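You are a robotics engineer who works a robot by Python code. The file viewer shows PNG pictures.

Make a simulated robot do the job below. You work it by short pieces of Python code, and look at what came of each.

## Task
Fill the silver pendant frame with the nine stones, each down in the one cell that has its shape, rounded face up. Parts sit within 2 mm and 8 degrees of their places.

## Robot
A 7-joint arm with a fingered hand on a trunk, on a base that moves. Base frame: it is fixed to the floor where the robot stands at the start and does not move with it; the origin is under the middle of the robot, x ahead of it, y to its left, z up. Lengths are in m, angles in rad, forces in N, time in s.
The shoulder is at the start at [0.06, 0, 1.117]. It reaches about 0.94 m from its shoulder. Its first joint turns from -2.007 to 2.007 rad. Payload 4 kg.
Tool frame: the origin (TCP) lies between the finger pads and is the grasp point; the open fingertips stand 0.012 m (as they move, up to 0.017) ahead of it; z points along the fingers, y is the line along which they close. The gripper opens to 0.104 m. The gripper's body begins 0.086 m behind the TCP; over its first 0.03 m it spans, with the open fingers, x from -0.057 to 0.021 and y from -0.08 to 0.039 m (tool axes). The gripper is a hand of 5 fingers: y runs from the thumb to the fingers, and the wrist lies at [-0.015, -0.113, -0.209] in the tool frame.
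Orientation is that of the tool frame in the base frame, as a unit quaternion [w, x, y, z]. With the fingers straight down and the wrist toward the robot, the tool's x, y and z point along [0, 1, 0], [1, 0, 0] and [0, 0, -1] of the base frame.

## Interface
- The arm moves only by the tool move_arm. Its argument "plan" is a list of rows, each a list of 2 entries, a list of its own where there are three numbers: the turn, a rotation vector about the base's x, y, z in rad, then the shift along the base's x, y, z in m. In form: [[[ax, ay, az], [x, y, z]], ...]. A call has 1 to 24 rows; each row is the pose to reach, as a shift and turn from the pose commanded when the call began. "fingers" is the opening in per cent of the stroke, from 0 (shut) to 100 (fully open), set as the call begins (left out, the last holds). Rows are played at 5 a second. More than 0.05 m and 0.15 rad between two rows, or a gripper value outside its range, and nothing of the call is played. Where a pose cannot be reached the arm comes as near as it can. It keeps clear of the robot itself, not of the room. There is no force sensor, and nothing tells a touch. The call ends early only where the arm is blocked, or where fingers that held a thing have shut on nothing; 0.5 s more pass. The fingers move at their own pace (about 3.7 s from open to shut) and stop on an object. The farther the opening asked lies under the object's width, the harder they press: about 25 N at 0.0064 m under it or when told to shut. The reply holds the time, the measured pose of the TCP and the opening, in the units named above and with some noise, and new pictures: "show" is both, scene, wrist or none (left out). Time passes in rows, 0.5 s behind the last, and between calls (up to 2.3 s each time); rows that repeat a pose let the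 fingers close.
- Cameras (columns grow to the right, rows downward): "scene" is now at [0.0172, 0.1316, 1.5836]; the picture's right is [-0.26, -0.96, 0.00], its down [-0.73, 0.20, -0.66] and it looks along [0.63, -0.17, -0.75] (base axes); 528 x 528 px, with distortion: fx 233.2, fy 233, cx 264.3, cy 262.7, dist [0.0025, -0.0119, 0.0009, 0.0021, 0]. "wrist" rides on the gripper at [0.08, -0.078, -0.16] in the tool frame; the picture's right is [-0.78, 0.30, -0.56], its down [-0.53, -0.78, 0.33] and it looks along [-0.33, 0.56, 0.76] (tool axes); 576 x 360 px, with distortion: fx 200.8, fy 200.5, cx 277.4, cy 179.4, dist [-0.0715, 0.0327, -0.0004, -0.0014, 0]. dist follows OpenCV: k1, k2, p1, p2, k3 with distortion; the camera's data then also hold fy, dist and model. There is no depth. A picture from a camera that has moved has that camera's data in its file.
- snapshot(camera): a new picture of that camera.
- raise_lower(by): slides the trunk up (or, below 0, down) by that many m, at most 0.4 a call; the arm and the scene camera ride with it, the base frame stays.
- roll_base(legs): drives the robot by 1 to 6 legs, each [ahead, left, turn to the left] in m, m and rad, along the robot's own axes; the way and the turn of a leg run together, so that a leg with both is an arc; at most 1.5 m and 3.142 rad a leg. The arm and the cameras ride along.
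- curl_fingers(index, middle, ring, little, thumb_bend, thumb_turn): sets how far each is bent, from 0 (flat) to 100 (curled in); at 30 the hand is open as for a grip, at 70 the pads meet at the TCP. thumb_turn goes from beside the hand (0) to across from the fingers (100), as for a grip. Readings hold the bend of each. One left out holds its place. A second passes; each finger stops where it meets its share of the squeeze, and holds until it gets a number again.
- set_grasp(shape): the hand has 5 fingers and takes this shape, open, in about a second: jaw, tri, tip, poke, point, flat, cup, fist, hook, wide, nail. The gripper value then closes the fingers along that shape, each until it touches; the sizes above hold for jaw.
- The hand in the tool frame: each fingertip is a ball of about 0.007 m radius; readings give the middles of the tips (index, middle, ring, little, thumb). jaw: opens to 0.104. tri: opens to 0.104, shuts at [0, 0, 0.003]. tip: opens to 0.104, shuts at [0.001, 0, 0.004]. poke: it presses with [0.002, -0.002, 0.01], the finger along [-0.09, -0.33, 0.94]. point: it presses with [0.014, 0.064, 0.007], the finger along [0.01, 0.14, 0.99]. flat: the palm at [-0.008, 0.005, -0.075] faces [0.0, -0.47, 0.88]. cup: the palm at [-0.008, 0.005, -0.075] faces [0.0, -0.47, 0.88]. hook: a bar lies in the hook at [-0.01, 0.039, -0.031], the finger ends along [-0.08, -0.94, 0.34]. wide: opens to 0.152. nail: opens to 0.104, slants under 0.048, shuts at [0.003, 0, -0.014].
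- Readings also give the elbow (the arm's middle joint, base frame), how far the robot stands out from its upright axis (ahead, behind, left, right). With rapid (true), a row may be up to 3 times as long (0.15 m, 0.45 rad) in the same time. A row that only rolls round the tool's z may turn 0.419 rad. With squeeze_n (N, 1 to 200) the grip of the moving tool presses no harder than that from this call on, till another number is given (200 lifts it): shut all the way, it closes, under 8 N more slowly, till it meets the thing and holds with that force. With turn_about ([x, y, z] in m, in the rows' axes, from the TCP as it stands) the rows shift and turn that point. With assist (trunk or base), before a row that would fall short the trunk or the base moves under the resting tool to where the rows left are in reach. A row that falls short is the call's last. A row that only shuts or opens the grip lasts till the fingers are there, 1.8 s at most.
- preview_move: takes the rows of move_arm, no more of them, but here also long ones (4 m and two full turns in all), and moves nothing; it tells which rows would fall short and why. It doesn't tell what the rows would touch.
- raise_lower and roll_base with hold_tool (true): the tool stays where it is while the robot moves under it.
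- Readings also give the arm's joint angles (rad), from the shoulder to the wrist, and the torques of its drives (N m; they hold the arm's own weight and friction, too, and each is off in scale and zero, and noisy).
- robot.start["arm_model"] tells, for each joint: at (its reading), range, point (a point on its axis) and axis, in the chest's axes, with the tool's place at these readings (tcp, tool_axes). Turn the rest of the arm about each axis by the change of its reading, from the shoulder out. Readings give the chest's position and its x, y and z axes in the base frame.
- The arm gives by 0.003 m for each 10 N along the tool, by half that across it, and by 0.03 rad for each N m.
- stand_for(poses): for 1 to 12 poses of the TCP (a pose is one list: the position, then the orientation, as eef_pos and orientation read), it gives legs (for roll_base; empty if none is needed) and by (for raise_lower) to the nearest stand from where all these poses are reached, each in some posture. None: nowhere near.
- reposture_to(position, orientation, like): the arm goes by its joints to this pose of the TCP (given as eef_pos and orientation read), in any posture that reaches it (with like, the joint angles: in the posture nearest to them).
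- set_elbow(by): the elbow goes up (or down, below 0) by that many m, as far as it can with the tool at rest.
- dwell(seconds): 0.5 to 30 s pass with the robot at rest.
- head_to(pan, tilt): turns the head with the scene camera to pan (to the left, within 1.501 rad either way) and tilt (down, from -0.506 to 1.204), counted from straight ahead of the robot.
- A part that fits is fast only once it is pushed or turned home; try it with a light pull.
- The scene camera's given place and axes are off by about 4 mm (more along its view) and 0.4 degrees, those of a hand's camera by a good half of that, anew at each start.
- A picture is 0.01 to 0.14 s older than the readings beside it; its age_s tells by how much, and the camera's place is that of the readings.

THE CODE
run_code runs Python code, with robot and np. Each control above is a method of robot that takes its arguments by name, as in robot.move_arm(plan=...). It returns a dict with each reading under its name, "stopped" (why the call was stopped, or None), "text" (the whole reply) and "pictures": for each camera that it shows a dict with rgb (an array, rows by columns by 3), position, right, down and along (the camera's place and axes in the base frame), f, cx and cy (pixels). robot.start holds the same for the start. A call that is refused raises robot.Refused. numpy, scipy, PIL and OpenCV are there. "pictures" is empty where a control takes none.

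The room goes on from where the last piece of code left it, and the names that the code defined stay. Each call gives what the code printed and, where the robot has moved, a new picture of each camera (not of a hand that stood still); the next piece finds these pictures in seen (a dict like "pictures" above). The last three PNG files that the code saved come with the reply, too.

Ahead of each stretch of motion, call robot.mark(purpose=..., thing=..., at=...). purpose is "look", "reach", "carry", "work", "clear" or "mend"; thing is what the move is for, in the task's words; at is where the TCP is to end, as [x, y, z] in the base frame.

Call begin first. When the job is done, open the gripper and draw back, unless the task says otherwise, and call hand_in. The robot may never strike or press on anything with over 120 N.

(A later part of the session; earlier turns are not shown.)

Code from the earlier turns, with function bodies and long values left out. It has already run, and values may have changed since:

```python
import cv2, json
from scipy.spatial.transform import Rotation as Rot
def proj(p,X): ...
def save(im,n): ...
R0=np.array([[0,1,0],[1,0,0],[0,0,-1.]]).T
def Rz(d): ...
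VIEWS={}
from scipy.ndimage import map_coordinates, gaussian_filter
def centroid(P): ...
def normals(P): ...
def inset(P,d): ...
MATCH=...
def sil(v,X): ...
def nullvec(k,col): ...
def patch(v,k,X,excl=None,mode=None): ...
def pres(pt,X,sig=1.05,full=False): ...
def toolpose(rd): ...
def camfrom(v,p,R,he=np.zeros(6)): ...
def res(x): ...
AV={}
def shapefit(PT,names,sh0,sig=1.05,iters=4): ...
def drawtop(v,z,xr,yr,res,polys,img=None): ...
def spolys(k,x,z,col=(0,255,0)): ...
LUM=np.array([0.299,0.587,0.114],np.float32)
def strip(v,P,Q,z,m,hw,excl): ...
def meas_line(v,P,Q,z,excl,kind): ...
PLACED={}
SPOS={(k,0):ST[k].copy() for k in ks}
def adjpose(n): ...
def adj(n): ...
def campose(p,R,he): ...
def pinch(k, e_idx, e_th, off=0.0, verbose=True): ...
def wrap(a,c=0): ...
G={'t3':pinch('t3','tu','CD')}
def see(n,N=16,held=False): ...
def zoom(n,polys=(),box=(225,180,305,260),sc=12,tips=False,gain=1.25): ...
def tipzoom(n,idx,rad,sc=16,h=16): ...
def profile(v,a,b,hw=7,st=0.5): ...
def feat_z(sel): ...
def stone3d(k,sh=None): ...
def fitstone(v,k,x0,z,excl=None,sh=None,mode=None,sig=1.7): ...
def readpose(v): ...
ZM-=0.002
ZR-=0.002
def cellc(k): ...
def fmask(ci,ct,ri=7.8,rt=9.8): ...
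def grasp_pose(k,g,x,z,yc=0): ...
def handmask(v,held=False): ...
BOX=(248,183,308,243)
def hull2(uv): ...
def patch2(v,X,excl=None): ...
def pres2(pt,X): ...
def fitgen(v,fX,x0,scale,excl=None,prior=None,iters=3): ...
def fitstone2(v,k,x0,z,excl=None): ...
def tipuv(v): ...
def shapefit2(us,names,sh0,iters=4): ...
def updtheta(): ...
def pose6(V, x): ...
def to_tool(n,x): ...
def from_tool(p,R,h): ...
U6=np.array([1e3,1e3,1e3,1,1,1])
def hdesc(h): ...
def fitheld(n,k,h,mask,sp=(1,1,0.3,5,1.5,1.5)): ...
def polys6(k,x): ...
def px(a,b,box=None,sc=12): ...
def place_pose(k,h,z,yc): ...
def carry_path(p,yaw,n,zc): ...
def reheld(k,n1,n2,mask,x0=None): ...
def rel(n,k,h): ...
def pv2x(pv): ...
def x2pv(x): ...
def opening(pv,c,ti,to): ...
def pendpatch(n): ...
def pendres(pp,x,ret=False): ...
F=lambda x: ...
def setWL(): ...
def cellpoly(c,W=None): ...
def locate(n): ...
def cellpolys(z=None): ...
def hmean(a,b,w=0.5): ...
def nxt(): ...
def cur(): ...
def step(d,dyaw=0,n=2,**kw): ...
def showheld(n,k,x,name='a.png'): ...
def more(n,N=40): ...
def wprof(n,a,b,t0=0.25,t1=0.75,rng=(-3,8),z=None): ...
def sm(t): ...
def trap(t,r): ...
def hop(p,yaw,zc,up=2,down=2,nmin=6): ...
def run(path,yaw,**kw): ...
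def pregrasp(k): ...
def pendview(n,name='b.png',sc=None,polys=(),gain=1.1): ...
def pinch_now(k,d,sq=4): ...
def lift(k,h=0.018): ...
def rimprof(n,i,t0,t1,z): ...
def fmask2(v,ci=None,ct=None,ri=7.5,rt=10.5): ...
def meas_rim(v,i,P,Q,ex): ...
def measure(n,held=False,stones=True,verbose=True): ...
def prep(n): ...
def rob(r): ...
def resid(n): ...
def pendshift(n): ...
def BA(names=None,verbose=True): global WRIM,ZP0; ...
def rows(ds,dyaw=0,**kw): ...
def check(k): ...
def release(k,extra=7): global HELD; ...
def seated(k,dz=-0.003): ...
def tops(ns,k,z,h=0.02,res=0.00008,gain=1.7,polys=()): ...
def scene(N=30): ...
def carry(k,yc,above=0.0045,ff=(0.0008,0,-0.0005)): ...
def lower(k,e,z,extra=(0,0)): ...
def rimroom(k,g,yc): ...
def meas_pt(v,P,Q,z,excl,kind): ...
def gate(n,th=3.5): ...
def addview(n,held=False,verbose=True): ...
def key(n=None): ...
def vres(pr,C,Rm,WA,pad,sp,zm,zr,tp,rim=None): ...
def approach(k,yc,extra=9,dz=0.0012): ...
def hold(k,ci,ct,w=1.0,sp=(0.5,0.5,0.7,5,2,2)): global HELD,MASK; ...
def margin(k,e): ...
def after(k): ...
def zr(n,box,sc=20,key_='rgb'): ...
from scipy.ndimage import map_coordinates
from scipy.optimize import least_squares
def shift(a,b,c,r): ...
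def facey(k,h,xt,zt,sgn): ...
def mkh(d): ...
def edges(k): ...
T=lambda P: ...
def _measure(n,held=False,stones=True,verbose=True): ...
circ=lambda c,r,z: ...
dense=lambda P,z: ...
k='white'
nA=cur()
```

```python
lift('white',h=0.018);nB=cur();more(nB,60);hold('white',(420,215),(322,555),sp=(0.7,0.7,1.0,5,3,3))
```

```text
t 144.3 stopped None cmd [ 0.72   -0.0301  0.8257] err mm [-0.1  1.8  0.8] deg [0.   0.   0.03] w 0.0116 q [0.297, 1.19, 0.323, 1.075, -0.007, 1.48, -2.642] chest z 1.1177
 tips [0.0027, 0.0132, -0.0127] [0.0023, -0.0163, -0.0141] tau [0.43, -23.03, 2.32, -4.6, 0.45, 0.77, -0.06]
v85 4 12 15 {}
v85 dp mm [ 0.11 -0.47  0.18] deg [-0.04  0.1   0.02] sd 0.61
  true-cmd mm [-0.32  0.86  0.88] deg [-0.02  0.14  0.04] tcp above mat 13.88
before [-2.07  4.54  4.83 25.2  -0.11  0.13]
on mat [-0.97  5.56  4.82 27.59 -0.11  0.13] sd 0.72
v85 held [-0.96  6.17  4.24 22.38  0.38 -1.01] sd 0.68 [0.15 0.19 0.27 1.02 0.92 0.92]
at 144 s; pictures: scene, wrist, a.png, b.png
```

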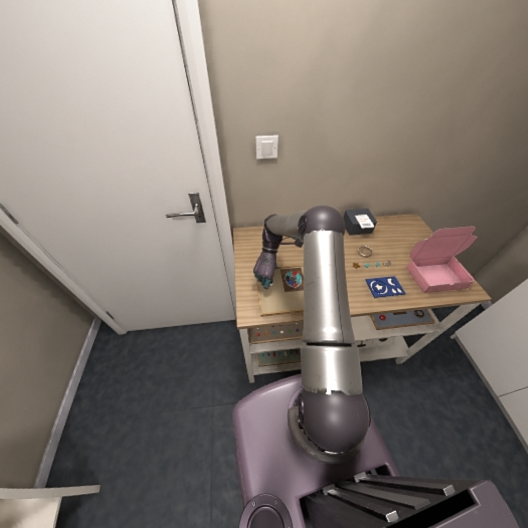

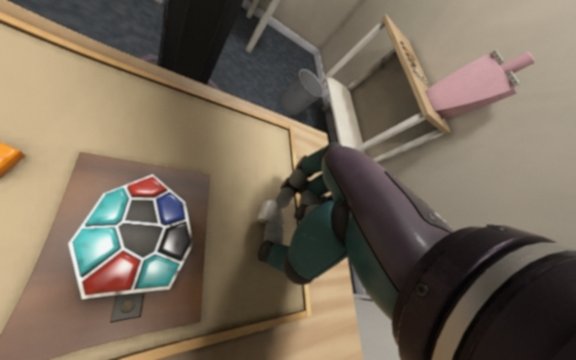

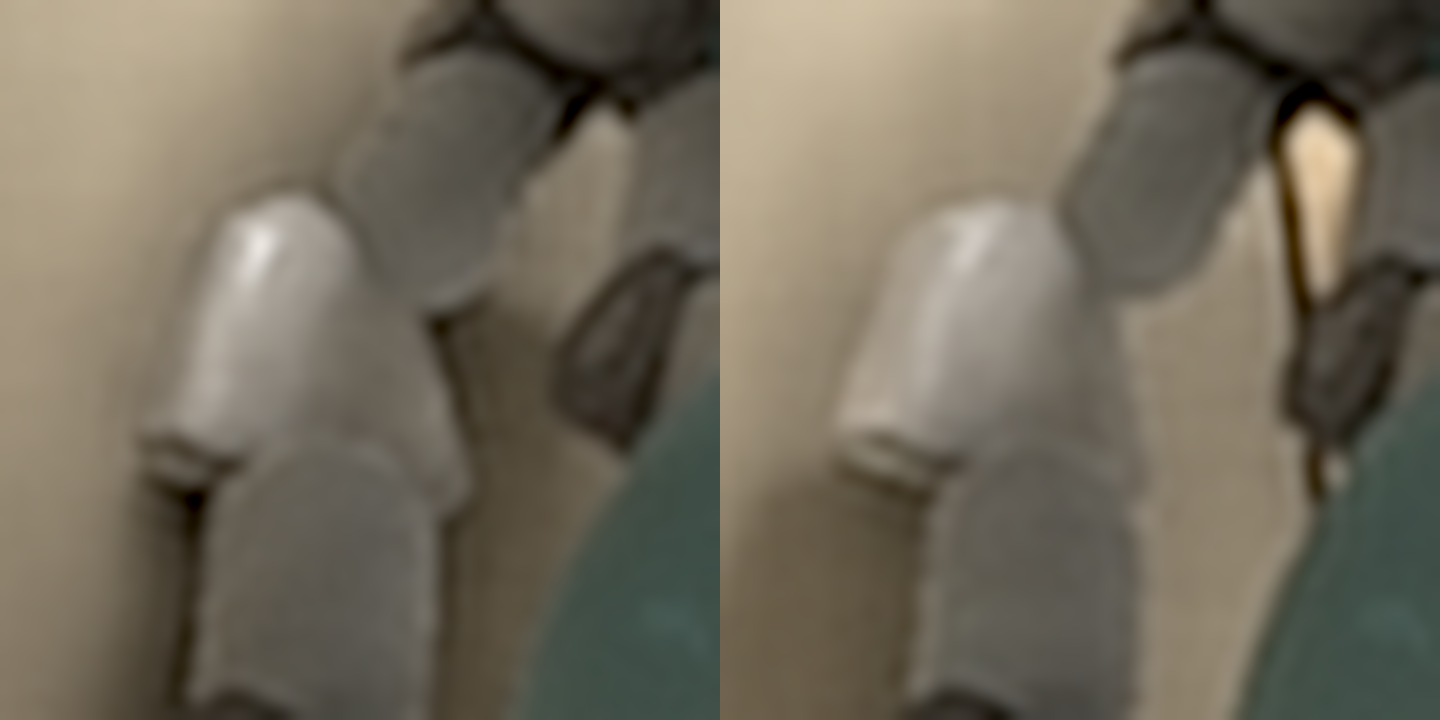

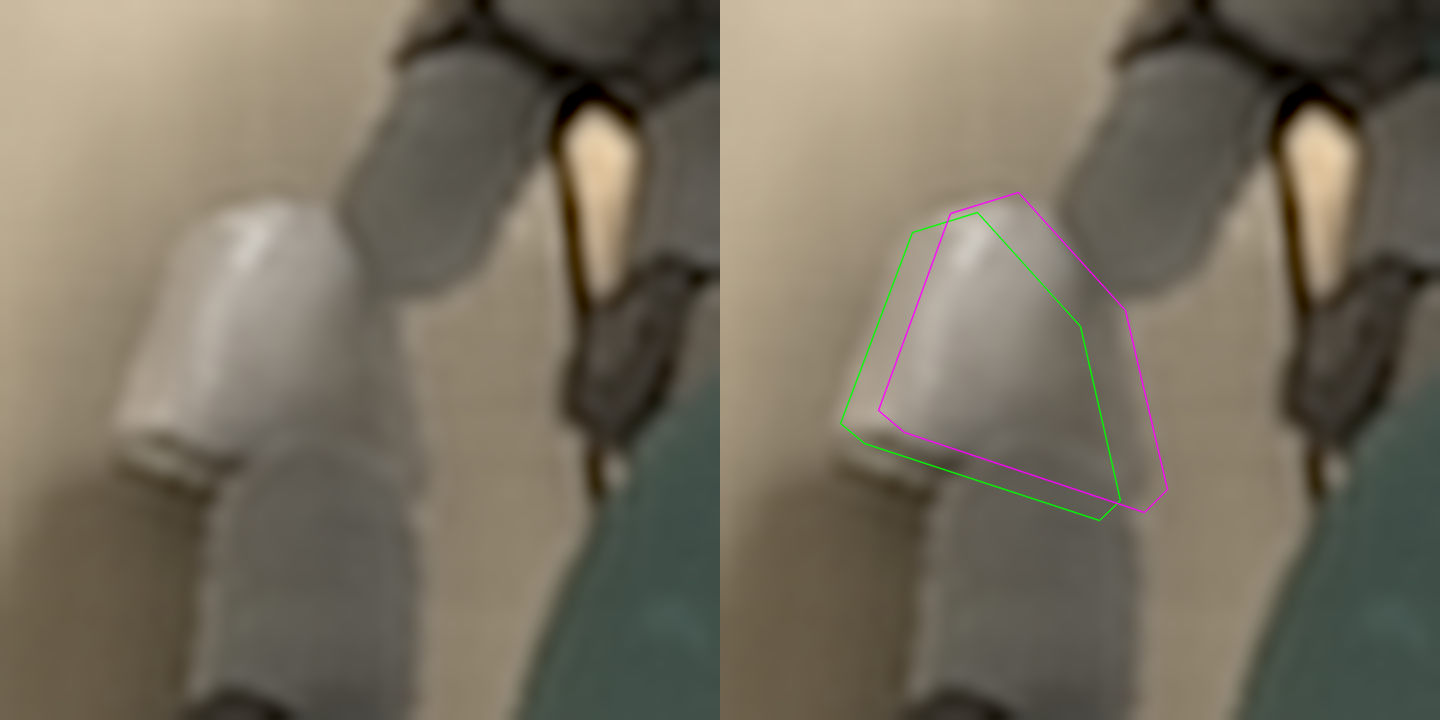

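```python
B4=(252,194,292,232)
def enh(n,box=B4,sc=12,lo=40,hi=170):
    x0,y0,x1,y1=box;L=AV[n]['D'][y0:y1,x0:x1]@LUM;L=cv2.resize(L.astype(np.float32),None,fx=sc,fy=sc,interpolation=cv2.INTER_LANCZOS4)
    return np.repeat(np.clip((np.log(np.maximum(L,1))-np.log(lo))/np.log(hi/lo),0,1)[...,None]*255,3,2)
def grad(n,box=B4,sc=12,g=1500):
    x0,y0,x1,y1=box;L=np.log(np.maximum(AV[n]['D'][y0:y1,x0:x1]@LUM,0)*0.6+0.4*AV[n]['rgb'][y0:y1,x0:x1]@LUM+15);L=cv2.resize(L.astype(np.float32),None,fx=sc,fy=sc,interpolation=cv2.INTER_CUBIC);L=gaussian_filter(L,sc/4);gy,gx=np.gradient(L)
    return np.repeat(np.clip(np.sqrt(np.hypot(gx,gy)*sc*g*255),0,255)[...,None],3,2)
save(np.vstack([np.hstack([enh(n,lo=25) for n in('v83','v84','v85')]),np.hstack([grad(n,g=900) for n in('v83','v84','v85')])]),'a.png')
```

```text
at 144 s; pictures: a.png
```

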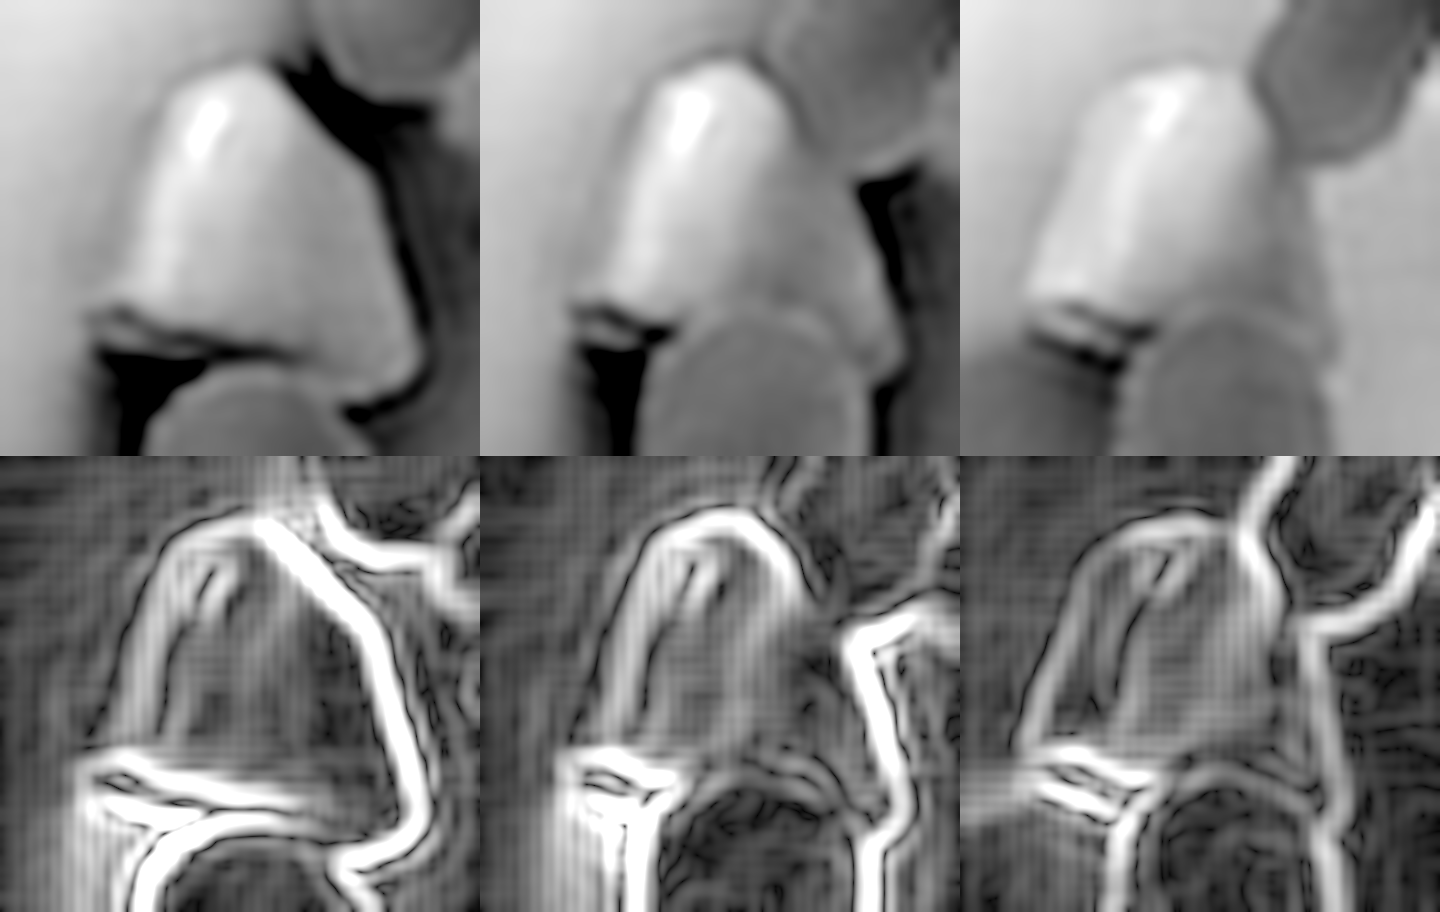

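```python
def crop(n,k,r=26,sc=9,x=None,gain=1.2):
    x=SPOS[k,0] if x is None else x;u=proj(AV[n],[np.r_[x[:2],ZM+0.003]])[0].round().astype(int);u=np.clip(u,r,[576-r,360-r])
    return zoom(n,box=(u[0]-r,u[1]-r,u[0]+r,u[1]+r),sc=sc,gain=gain)
save(np.vstack([np.hstack([crop(n,'white') for n in('v64','v71','v47')]),np.hstack([crop(n,'or') for n in('v78','v85','v77')])]),'a.png')
```

```text
at 144 s; pictures: a.png
```

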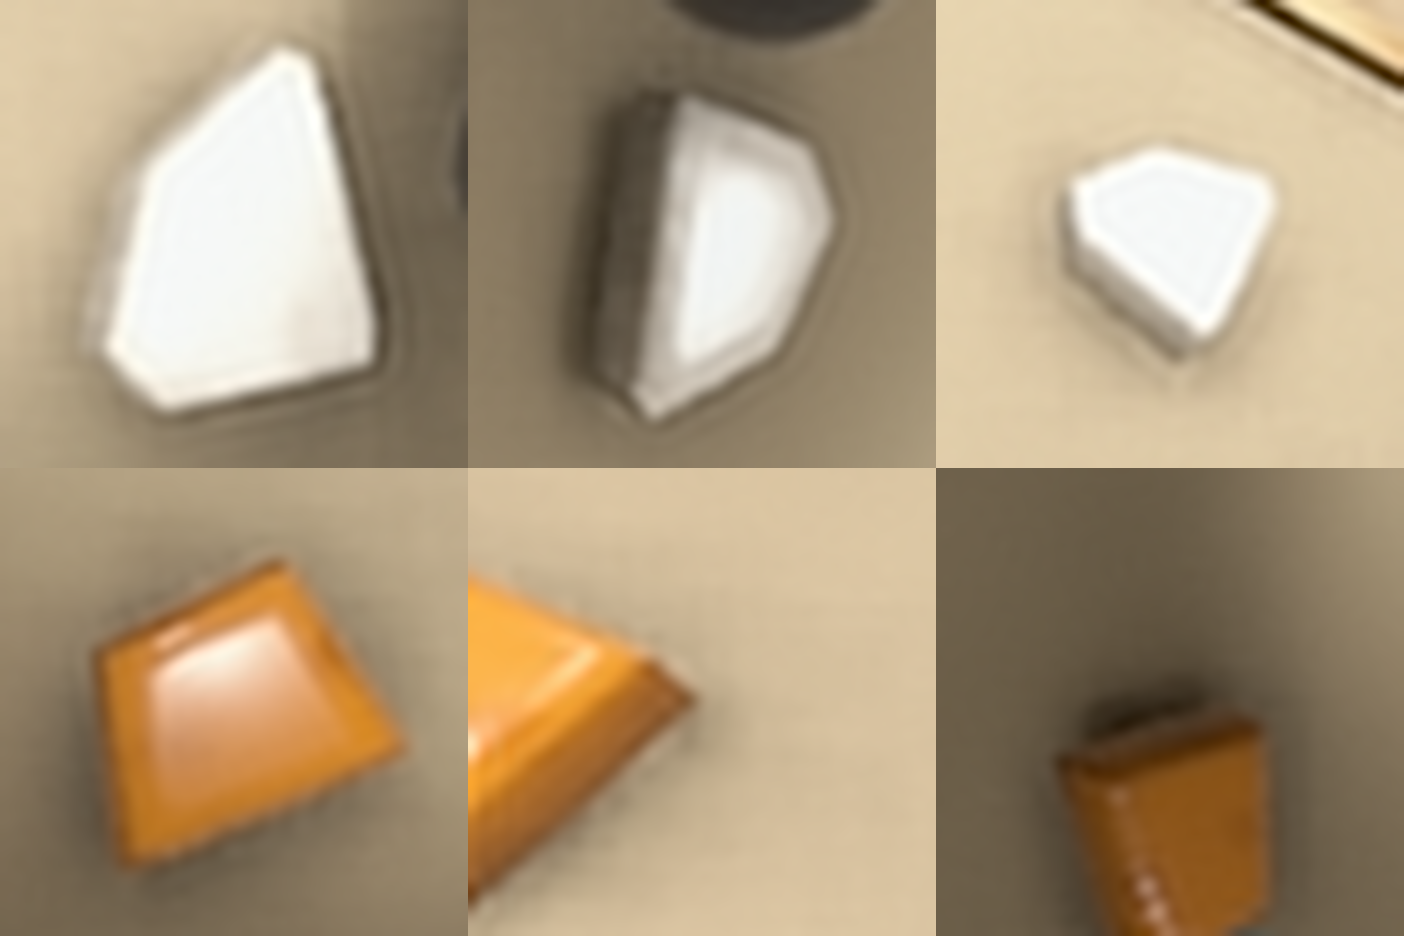

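```python
r=robot.dwell(seconds=1.0);print(r['fingertips'][0],r['fingertips'][4],r['width'],r['time']);LAST=r
see(nxt(),80,held=True)
save(np.vstack([np.hstack([enh(n,lo=25) for n in('v84','v85',cur())]),np.hstack([grad(n,g=900) for n in('v84','v85',cur())])]),'a.png')
print(shift('v85',cur(),px(220,350),13))
```

```text
[0.0027, 0.0132, -0.0127] [0.0023, -0.0163, -0.0141] 0.0116 145.3
v86 4 13 15 {}
v86 dp mm [ 0.02 -0.55 -0.37] deg [-0.02  0.1   0.03] sd 0.68
  true-cmd mm [-0.12  1.41  0.85] deg [-0.02  0.16  0.03] tcp above mat 13.85
(array([-0.  ,  0.04]), np.float64(0.02))
at 145 s; pictures: scene, wrist, a.png
```

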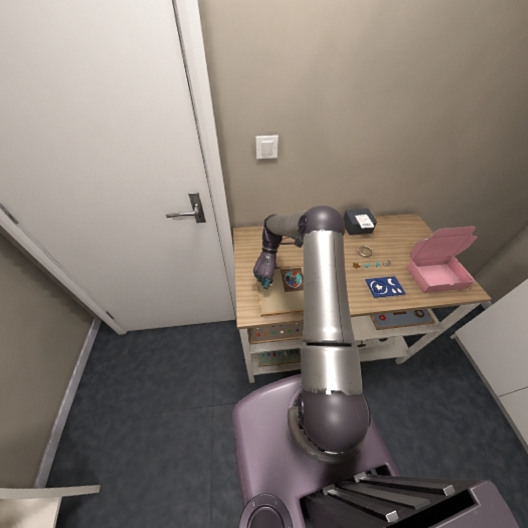

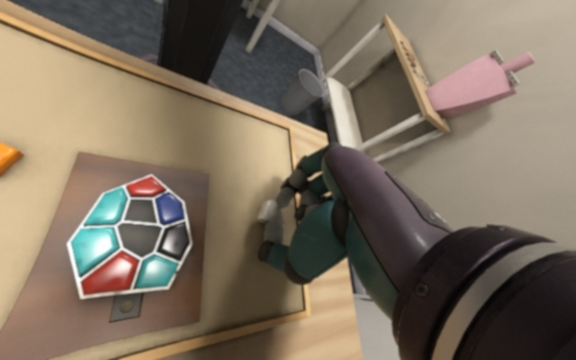

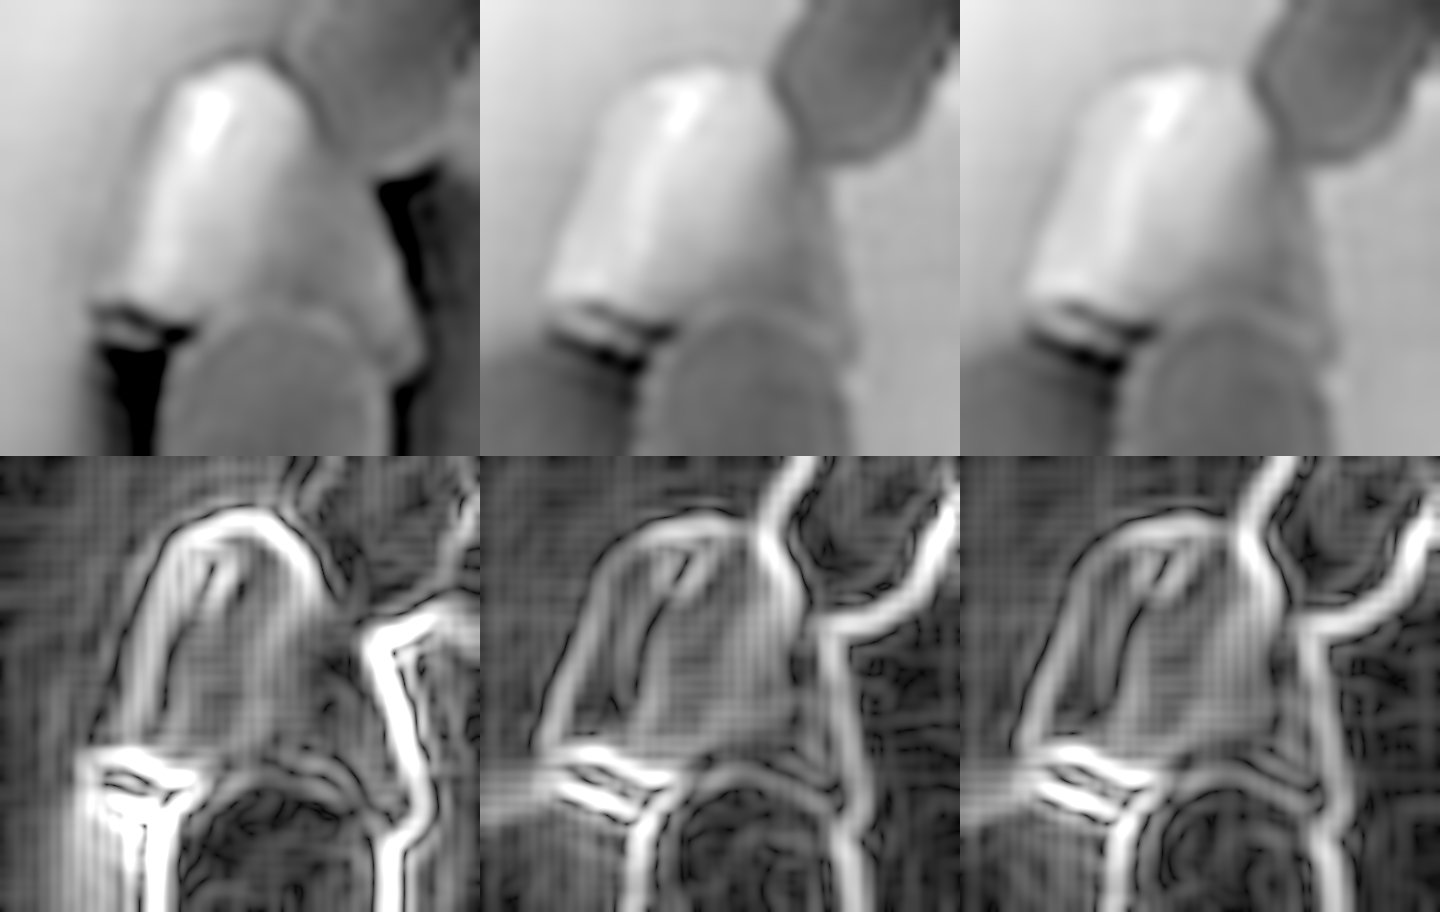

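```python
TS=dict(d=1.2,c=0.3,z0=-1.5,h1=5.0,h2=7.2,k=0.68)
def rings(k,ts=None):
    ts=ts or TS;C=cellpoly(MATCH[k][0]);c=centroid(C);P=inset(C,ts['d']*1e-3)-c;B=inset(C,(ts['d']+ts['c'])*1e-3)-c;c2=centroid(P);n=len(P)
    return np.r_[np.c_[B,np.full(n,ts['z0']*1e-3)],np.c_[P,np.full(n,ts['h1']*1e-3)],np.c_[c2+(P-c2)*ts['k'],np.full(n,ts['h2']*1e-3)]]
def rpolys(k,x,ts=None):
    X=pose6(rings(k,ts),x);n=len(X)//3;return [(X[:n],(0,255,0)),(X[n:2*n],(255,0,255)),(X[2*n:],(0,200,255))]
def boxat(n,x,r=22):
    u=proj(AV[n],[x[:3]+[0,0,0.003]])[0].round().astype(int);u=np.clip(u,r,[576-r,360-r]);return (u[0]-r,u[1]-r,u[0]+r,u[1]+r)
xw=np.array([0.7190,-0.0345,ZM,172.5,0,0])
save(np.hstack([zoom(n,rpolys('white',xw),box=boxat(n,xw),sc=11,gain=1.3) for n in('v64','v71','v83')]),'a.png')
print([(i,e_) for i,e_ in enumerate(edges('white'))])
```

```text
[(0, ('pr', 'r2', np.float64(12.6), -39)), (1, ('rs', 't1', np.float64(13.9), -75)), (2, ('wt', 't3', np.float64(2.8), -139)), (3, ('wt', 'or', np.float64(21.2), 169)), (4, ('wt', 'blue', np.float64(2.6), 148)), (5, ('qx', 'black', np.float64(16.4), 69)), (6, ('pq', 't2', np.float64(6.5), 23))]
at 145 s; pictures: a.png
```

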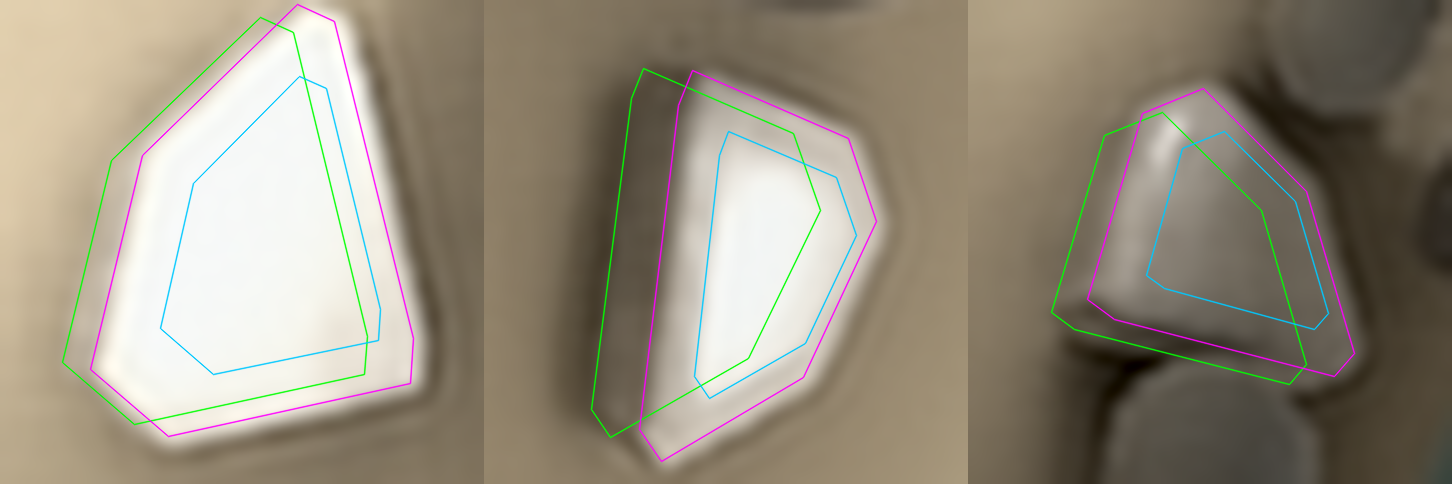

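```python
def Limg(n):
    v=VIEWS[n];return (0.5*v['D']+0.5*v['rgb']).astype(float)@LUM
def edgepts(n,A,B,cen,sign,t0=0.2,t1=0.8,rng=1.8,step_=2.0,L=None):
    # A,B image ends; sign=+1: brighter inside; returns points
    L=Limg(n) if L is None else L;e=B-A;ln=np.linalg.norm(e);e=e/ln;m=np.array([-e[1],e[0]]);m*=np.sign(((A+B)/2-cen)@m)
    N=max(1,int(round((t1-t0)*ln/step_)));out=[];s=np.arange(-rng,rng+.01,0.05)
    for t in t0+(np.arange(N)+.5)/N*(t1-t0):
        c=A+e*ln*t;g=0
        for a in(-0.6,0,0.6):
            P=c+a*e+s[:,None]*m;g=g+map_coordinates(L,(P-0.4*m).T[::-1],order=3)-map_coordinates(L,(P+0.4*m).T[::-1],order=3)
        g=g*sign/2.4;i=g.argmax()
        if 0<i<len(s)-1 and g[i]>2:out.append(c+s[i]*m)
    return out
def segs(n,k,x,ts):
    uv=proj(AV[n],pose6(rings(k,ts),x));m=len(uv)//3;return uv.reshape(3,m,2)
def collect(n,k,x,ts,spec,rng=1.8,L=None):
    U=segs(n,k,x,ts);m=U.shape[1];obs=[];L=Limg(n) if L is None else L
    for ring,i,sign,*tt in spec:
        for p_ in edgepts(n,U[ring,i],U[ring,(i+1)%m],U[ring].mean(0),sign,*tt,rng=rng,L=L):obs.append((ring,i,p_))
    return obs
def eres(n,k,x,ts,obs):
    U=segs(n,k,x,ts);m=U.shape[1];r=[]
    for ring,i,p_ in obs:
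        A,B=U[ring,i],U[ring,(i+1)%m];e=(B-A)/np.linalg.norm(B-A);mm=np.array([-e[1],e[0]]);mm*=np.sign(((A+B)/2-U[ring].mean(0))@mm);r.append((p_-A)@mm)
    return np.array(r)
def showobs(n,k,x,ts,obs,box=None,sc=11,gain=1.3):
    box=box or boxat(n,x);im=zoom(n,rpolys(k,x,ts),box=box,sc=sc,gain=gain)
    for ring,i,p_ in obs:cv2.circle(im,tuple(map(int,(p_-box[:2]+.5)*sc)),3,(255,0,0),-1)
    return im
ts=dict(TS,z0=-0.3,h1=6.2,h2=8.3)
allsh=[(1,i,1) for i in range(7)]
SP={'v64':allsh,'v65':allsh,'v71':allsh+[(0,3,-1),(2,3,1),(2,1,1),(2,0,1)],'v66':allsh+[(0,3,-1),(2,3,1),(2,1,1),(2,0,1)],'v47':allsh,'v83':[(1,0,1),(1,1,1),(1,2,1),(1,6,1),(1,5,1),(1,3,1,0.4,0.95)]}
names=['d','z0','h1','h2','k'];x=xw.copy()
for it in range(3):
    OB={n:collect(n,'white',x,ts,SP[n]) for n in SP}
    def f(p):
        t=dict(ts,**dict(zip(names,p[3:])));xx=np.r_[p[:2]*1e-3,ZM,p[2],0,0];return np.concatenate([eres(n,'white',xx,t,OB[n]) for n in SP])
    s=least_squares(f,np.r_[x[:2]*1e3,x[3],[ts[a] for a in names]],loss='soft_l1',f_scale=0.3);p=s.x;ts=dict(ts,**dict(zip(names,p[3:])));x=np.r_[p[:2]*1e-3,ZM,p[2],0,0];print(p.round(2),s.fun.std())
xw=x
for n in SP:
    r=eres(n,'white',x,ts,OB[n]);kk=[(o[0],o[1]) for o in OB[n]];print(n,{a:round(float(np.mean([q for q,b in zip(r,kk) if b==a])),2) for a in sorted(set(kk))})
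save(np.hstack([showobs(n,'white',x,ts,OB[n]) for n in('v64','v71','v83')]),'a.png')
```

```text
[718.87 -34.6  171.76   1.03   2.14   6.48   7.99   0.72] 0.3491125549995643
[718.88 -34.6  171.88   1.03  -1.49   6.48   8.58   0.77] 0.33832145458333734
[718.88 -34.59 172.33   1.03  -4.02   6.46   8.84   0.82] 0.2988178627381562
v64 {(1, 0): -0.02, (1, 1): 0.19, (1, 2): 0.12, (1, 3): 0.18, (1, 4): -0.15, (1, 5): 0.07, (1, 6): 0.4}
v65 {(1, 0): -0.17, (1, 1): 0.14, (1, 2): 0.22, (1, 3): 0.27, (1, 4): -0.1, (1, 5): 0.02, (1, 6): 0.22}
v71 {(0, 3): 0.0, (1, 0): -0.21, (1, 1): -0.08, (1, 2): 0.75, (1, 3): -0.18, (1, 4): -0.11, (1, 5): -0.18, (1, 6): -0.48, (2, 0): -0.41, (2, 1): 0.87, (2, 3): -0.09}
v66 {(1, 0): -0.15, (1, 1): -0.21, (1, 2): 0.5, (1, 3): -0.29, (1, 4): -0.21, (1, 5): -0.08, (1, 6): -0.41, (2, 0): -0.34, (2, 1): 0.71, (2, 3): -0.05}
v47 {(1, 0): -0.02, (1, 1): -0.01, (1, 2): -0.13, (1, 3): 0.03, (1, 4): -0.1, (1, 5): 0.43, (1, 6): 0.59}
v83 {(1, 0): 0.13, (1, 1): -0.05, (1, 2): 0.12, (1, 3): -0.44, (1, 5): -0.05, (1, 6): -0.05}
at 145 s; pictures: a.png
```

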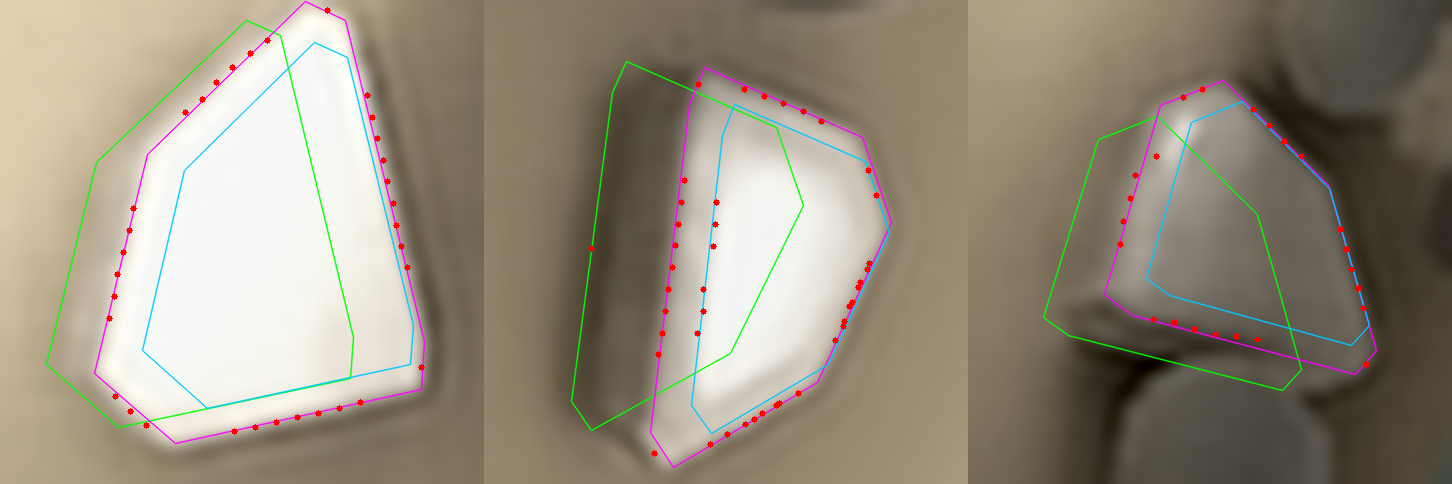

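```python
TS=dict(d=1.12,c=0.0,z0=-0.6,h1=6.47,h2=7.9,k=0.66);k='white'
def fite(n,k,x0,spec,prior,free=range(6),ts=None,iters=3,rng=1.8,L=None,w=1/0.3):
    ts=ts or TS;x=np.array(x0,float);free=list(free)
    for it in range(iters):
        ob=collect(n,k,x,ts,spec,rng,L)
        def mk(p):
            y=x.copy();y[free]=p/U6[free];return y
        s=least_squares(lambda p:np.r_[eres(n,k,mk(p),ts,ob)*w,prior(mk(p))],(x*U6)[free],loss='soft_l1',diff_step=1e-6);x=mk(s.x)
    r=eres(n,k,x,ts,ob);kk=[(o[0],o[1]) for o in ob];print(n,hdesc(to_tool(n,x)),'se',np.sqrt(np.diag(np.linalg.pinv(s.jac.T@s.jac))).round(2),{a:round(float(np.mean([q for q,b in zip(r,kk) if b==a])),2) for a in sorted(set(kk))})
    return x,ob
x84,ob84=fite('v84',k,xw,[(1,0,1,0.05,0.4),(1,1,1),(1,6,1),(1,5,1),(1,3,1,0.8,1.0),(1,4,1),(0,3,1,0.85,1),(0,4,1)],lambda x:[],free=[0,1,3]);print(x84)
H0=to_tool('v84',x84);yi0,yt0=facey(k,H0,0.003,-0.0085,1)[0],facey(k,H0,0.003,-0.0085,-1)[0];print(facey(k,H0,0.003,-0.0085,1),facey(k,H0,0.003,-0.0085,-1))
print('joint',shift('v84','v86',px(530,45),7),'thumb',shift('v84','v86',px(240,700),5))
n='v86'
def pri(x):
    hh=to_tool(n,x);return np.r_[(facey(k,hh,0.003,-0.0085,1)[0]+facey(k,hh,0.003,-0.0085,-1)[0]-yi0-yt0)*500/0.2]
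res=[]
for t0 in (10,20):
    d0=hdesc(H0)+[0,1.5,-1,-2,t0,0];x0=from_tool(*adjpose(n),mkh(d0))
    res.append(fite(n,k,x0,[(1,0,1,0.05,0.5),(1,1,-1),(1,6,1),(0,6,1),(0,5,1),(1,3,1,0.85,1.0),(1,4,1),(0,3,1,0.8,1),(0,4,1)],pri,rng=2.2,iters=4))
save(np.hstack([showobs('v84',k,x84,TS,ob84,B4,12,1.6)]+[showobs(n,k,r_[0],TS,r_[1],B4,12,1.6) for r_ in res]),'a.png')
```

```text
v84 [-1.21  5.44  4.82 26.23 -0.11  0.13] se [0.16 0.12 1.13] {(0, 3): 0.64, (1, 0): 0.07, (1, 1): 0.06, (1, 3): -0.21, (1, 4): -0.09, (1, 5): 0.03, (1, 6): -0.06}
[  0.7181  -0.0348   0.8127 173.0272   0.       0.    ]
(np.float64(0.007760468878416699), np.float64(-13.223275620925989)) (np.float64(-0.012565055180112155), np.float64(5.520836541867761))
joint (array([-0.34, -0.16]), np.float64(0.07)) thumb (array([-0.55, -0.44]), np.float64(0.25))
v86 [-0.92  5.73  3.01 22.4  10.92 -3.75] se [0.12 0.27 0.46 1.46 1.75 1.5 ] {(0, 3): -1.99, (0, 4): -0.69, (0, 5): -0.07, (0, 6): 0.0, (1, 0): -0.19, (1, 1): -0.01, (1, 3): 0.06, (1, 4): 0.56, (1, 6): 0.13}
v86 [-0.86  5.7   2.94 21.85 10.6  -4.17] se [0.13 0.29 0.49 1.54 1.94 1.56] {(0, 3): -1.98, (0, 4): -0.55, (0, 5): -0.08, (0, 6): -0.0, (1, 0): -0.29, (1, 1): -0.01, (1, 3): 0.11, (1, 4): 0.65, (1, 6): 0.08}
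at 145 s; pictures: a.png
```

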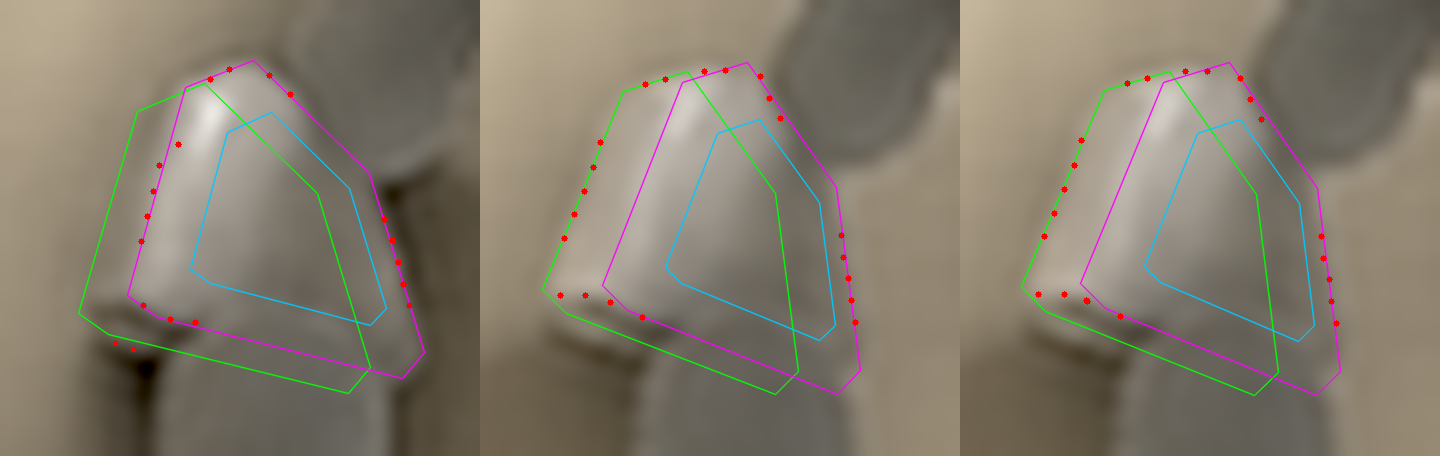

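```python
def facei(k,h,i,xt=0.003,zt=-0.0085):
    V=stone3d(k);n=len(V)//3;P=V[n:2*n,:2];N=normals(P);Nt=np.c_[N,np.zeros(n)]@h[1].T;Pt=np.c_[P,np.zeros(n)]@h[1].T+h[0]
    return Pt[i,1]-(Nt[i,0]*(xt-Pt[i,0])+Nt[i,2]*(zt-Pt[i,2]))/Nt[i,1]
yi0,yt0=facei(k,H0,0),facei(k,H0,3);print(yi0,yt0)
def pri(x,n=None):
    hh=to_tool(n or cur(),x);return np.r_[(facei(k,hh,0)+facei(k,hh,3)-yi0-yt0)*500/0.2,(facei(k,hh,0)-facei(k,hh,3)-yi0+yt0+0.0002)*1e3/0.5]
b4=lambda u,v:np.array([u,v])/12-0.5+B4[:2]
x,ob=res[0];ob=[o for o in ob if (o[0],o[1]) not in((0,3),(0,4))]+[(0,3,b4(120,335)),(0,3,b4(150,346)),(0,4,b4(85,320))]
s=least_squares(lambda p:np.r_[eres(n,k,p/U6,TS,ob)/0.3,pri(p/U6)],x*U6,loss='soft_l1',diff_step=1e-6);x=s.x/U6;hw=to_tool(n,x);print(hdesc(hw),s.fun.round(1),facei(k,hw,0),facei(k,hw,3))
save(np.hstack([zoom(n,box=B4,sc=16,gain=1.6),showobs(n,k,x,TS,ob,B4,16,1.6)]),'a.png')
```

```text
0.007760468878416699 -0.009187124652886357
[-1.18  5.83  3.18 24.31 11.05 -2.99] [ 1.8  0.3 -0.5 -0.  -0.5  0.1 -0.   0.1  1.4 -0.4  0.5 -0.   0.2 -0.1 -0.5 -0.6 -0.1 -1.2  0.8  0.8  1.   0.5 -0.4  0.4] 0.007678759081644634 -0.00925168016156482
at 145 s; pictures: a.png
```

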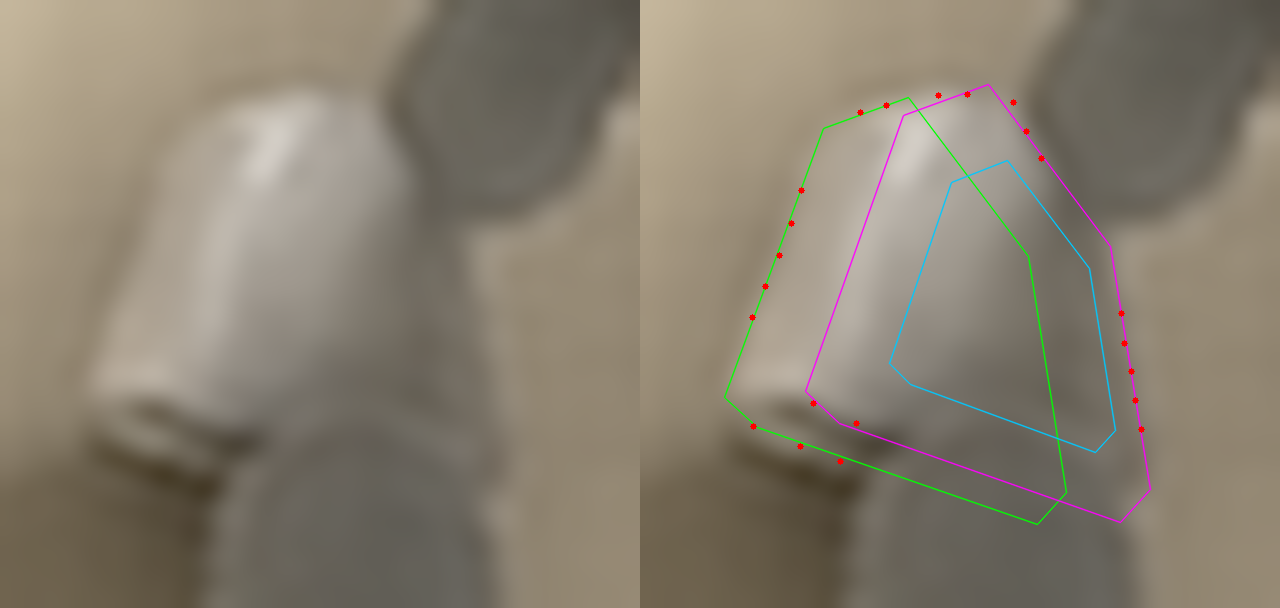

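```python
HELD={k:hw}
def hopt(p,yaw,zc,t0,t1,**kw):
    path=hop(p,yaw,zc,**kw);n=len(path);t0=np.radians(t0);t1=np.radians(t1)
    return [(q,R@R0.T@Rot.from_rotvec(t0+(t1-t0)*sm((i+1)/(n-1))).as_matrix()@R0) for i,(q,R) in enumerate(path)]
TILT=np.array([-10.,1.5,0]);RT=Rot.from_rotvec(np.radians(TILT)).as_matrix()@R0
x=from_tool(np.zeros(3),RT,hw);yaw=wrap(-x[3],-25);x=from_tool(np.zeros(3),Rz(yaw)@RT,hw);p=np.r_[cellc(k),ZR+0.0062]-x[:3]
path=hopt(p+[0.0003,0,0],yaw,ZM+0.017,np.zeros(3),TILT,up=0,down=1);print(len(path),yaw,p,max(np.linalg.norm(Rot.from_matrix(a[1]@b[1].T).as_rotvec()) for a,b in zip(path[1:],path)),sm(1.1))
run(path,yaw);see(nxt(),60,held=True);x,e=rel(cur(),k,HELD[k])
save(np.hstack([zoom(cur(),box=BOX,gain=1.3),zoom(cur(),rpolys(k,x)[:2]+cellpolys(),box=BOX,gain=1.3)]),'a.png')
```

```text
24 -24.430665527535467 [ 0.7216 -0.1403  0.8218] 0.14884016755223792 1.0
t 150.6 stopped None cmd [ 0.7219 -0.1403  0.8218] err mm [ 0.3  0.1 -1. ] deg [-0.2  -0.03  0.26] w 0.0116 q [0.859, 1.107, 0.86, 1.871, 1.059, -0.871, -1.482] chest z 1.118
 tips [0.0027, 0.0132, -0.0127] [0.0023, -0.0163, -0.0141] tau [0.23, -17.34, 5.05, -2.37, -0.74, -0.38, 0.05]
v87 0 17 14 {}
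v87 dp mm [-0.45  0.44 -0.3 ] deg [-0.02 -0.02 -0.06] sd 0.50
  true-cmd mm [-0.44  0.38 -1.21] deg [-0.25 -0.    0.06] tcp above mat 7.88
stone - cell [-0.14  0.41  4.96  0.07  0.11 -1.79]
at 151 s; pictures: scene, wrist, a.png
```

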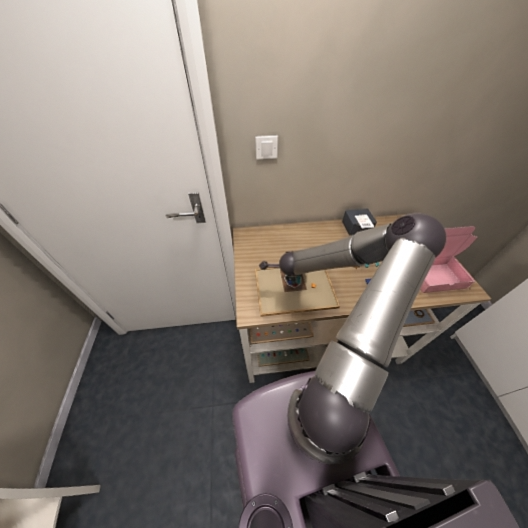

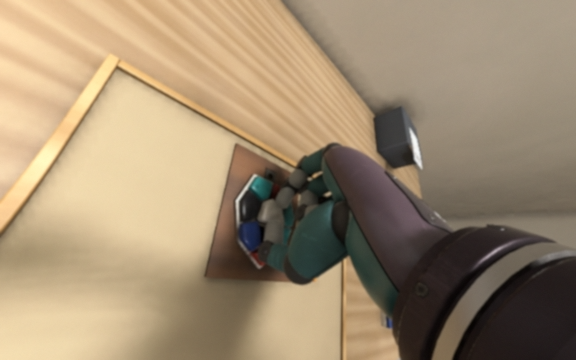

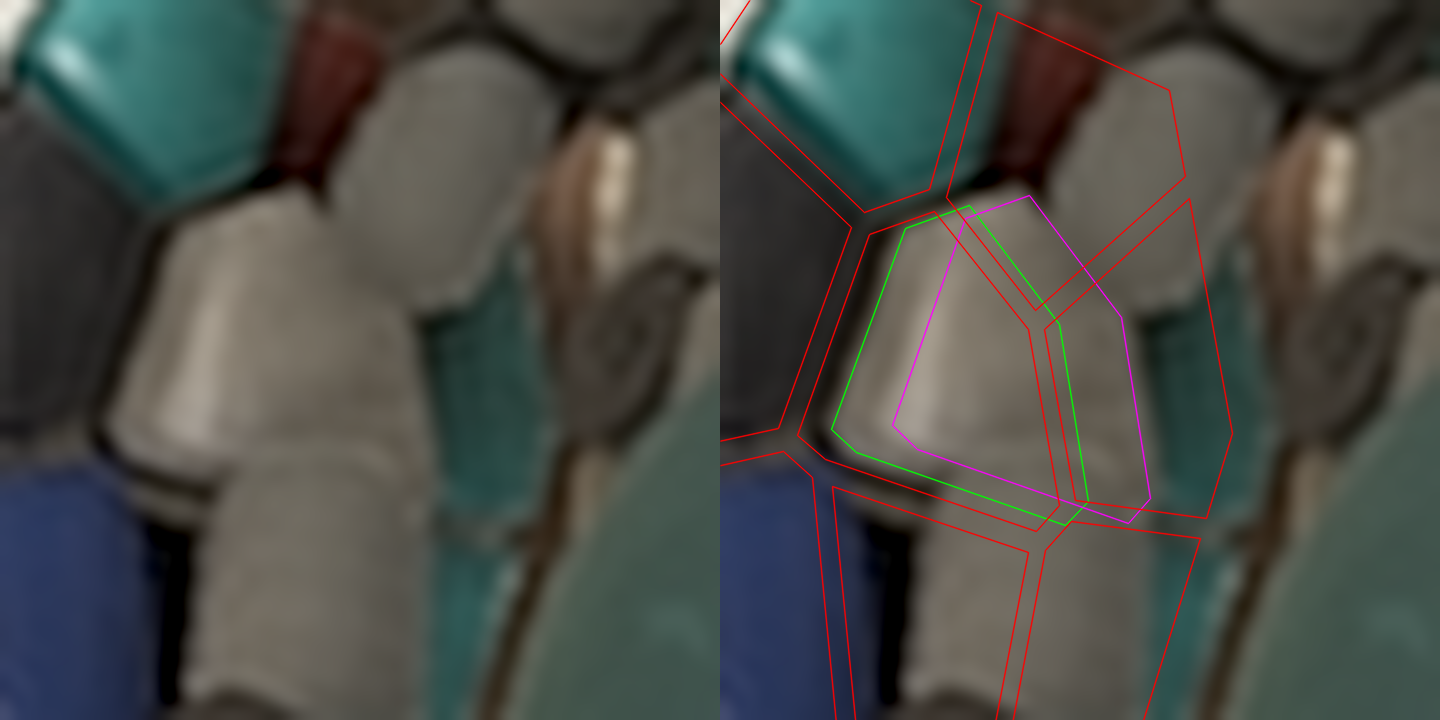

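```python
n=cur();spec=[(1,0,1,0.0,0.25),(1,1,1,0.1,0.8),(1,6,1,0.2,0.9),(0,6,1,0.1,0.7),(0,5,1,0.12,0.88),(0,3,1,0.78,1),(0,4,1),(1,5,1,0.4,0.9)]
outs=[]
for z0,bl in((-0.6,None),(-1.5,None),(-1.5,0.2)):
    ts=dict(TS,z0=z0);x=from_tool(*adjpose(n),hw);b=0.3
    for it in range(3):
        ob=collect(n,k,x,ts,spec);wt_=np.array([0.3 if(o[0],o[1])==(1,5) else 1 for o in ob])
        s=least_squares(lambda p:np.r_[(eres(n,k,p[:6]/U6,ts,ob)-p[6]*(wt_==1))*wt_/0.25,pri(p[:6]/U6),0 if bl is None else (p[6]-bl)/0.03],np.r_[x*U6,b],loss='soft_l1',diff_step=1e-6);x=s.x[:6]/U6;b=s.x[6]
    h_=to_tool(n,x);print(z0,'bloom %.2f'%b,hdesc(h_),'cost %.1f'%s.cost,s.fun.round(1));rel(n,k,h_);outs.append((x,ob,ts,h_))
save(np.hstack([showobs(n,k,o[0],o[2],o[1],B4,12,1.6) for o in outs]),'a.png')
```

```text
-0.6 bloom 0.22 [-1.18  6.13  3.59 24.76  4.43 -1.06] cost 4.5 [ 0.5 -1.   1.2  0.2 -0.3 -0.5 -1.1  1.4  1.2 -0.   0.3  0.   0.2 -0.  -0.6 -1.1 -0.9 -0.3  0.4  0.5  0.1  0.1  0.2  0.4  0.3 -0.  -0.2  0. ]
stone - cell [ 0.01  0.74  5.32  0.42 -5.14  2.7 ]
-1.5 bloom -0.04 [-1.19  6.22  4.14 25.41  4.67 -1.45] cost 7.4 [ 0.6 -0.8  1.   0.2 -0.4 -0.8 -1.4  2.3  1.6  0.1  0.8  0.1 -0.1 -0.1 -0.7 -1.3 -1.3 -0.7  0.9  0.8 -0.   0.4  0.4  0.5  0.5  0.  -0.3  0. ]
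stone - cell [ 0.09  0.91  5.84  1.1  -5.08  2.24]
-1.5 bloom 0.19 [-1.18  6.07  4.06 24.17  6.12  2.63] cost 9.2 [-0.1 -1.3  1.3  0.1 -0.4 -0.8 -1.4  1.7  1.1  0.   1.1  0.  -0.2 -0.2 -1.  -1.6 -1.8 -1.4  0.1  0.3  0.1  0.9  0.9  1.   1.2  0.2 -0.1 -0.3]
stone - cell [ 0.04  0.75  5.79 -0.52 -2.07  5.35]
at 151 s; pictures: a.png
```

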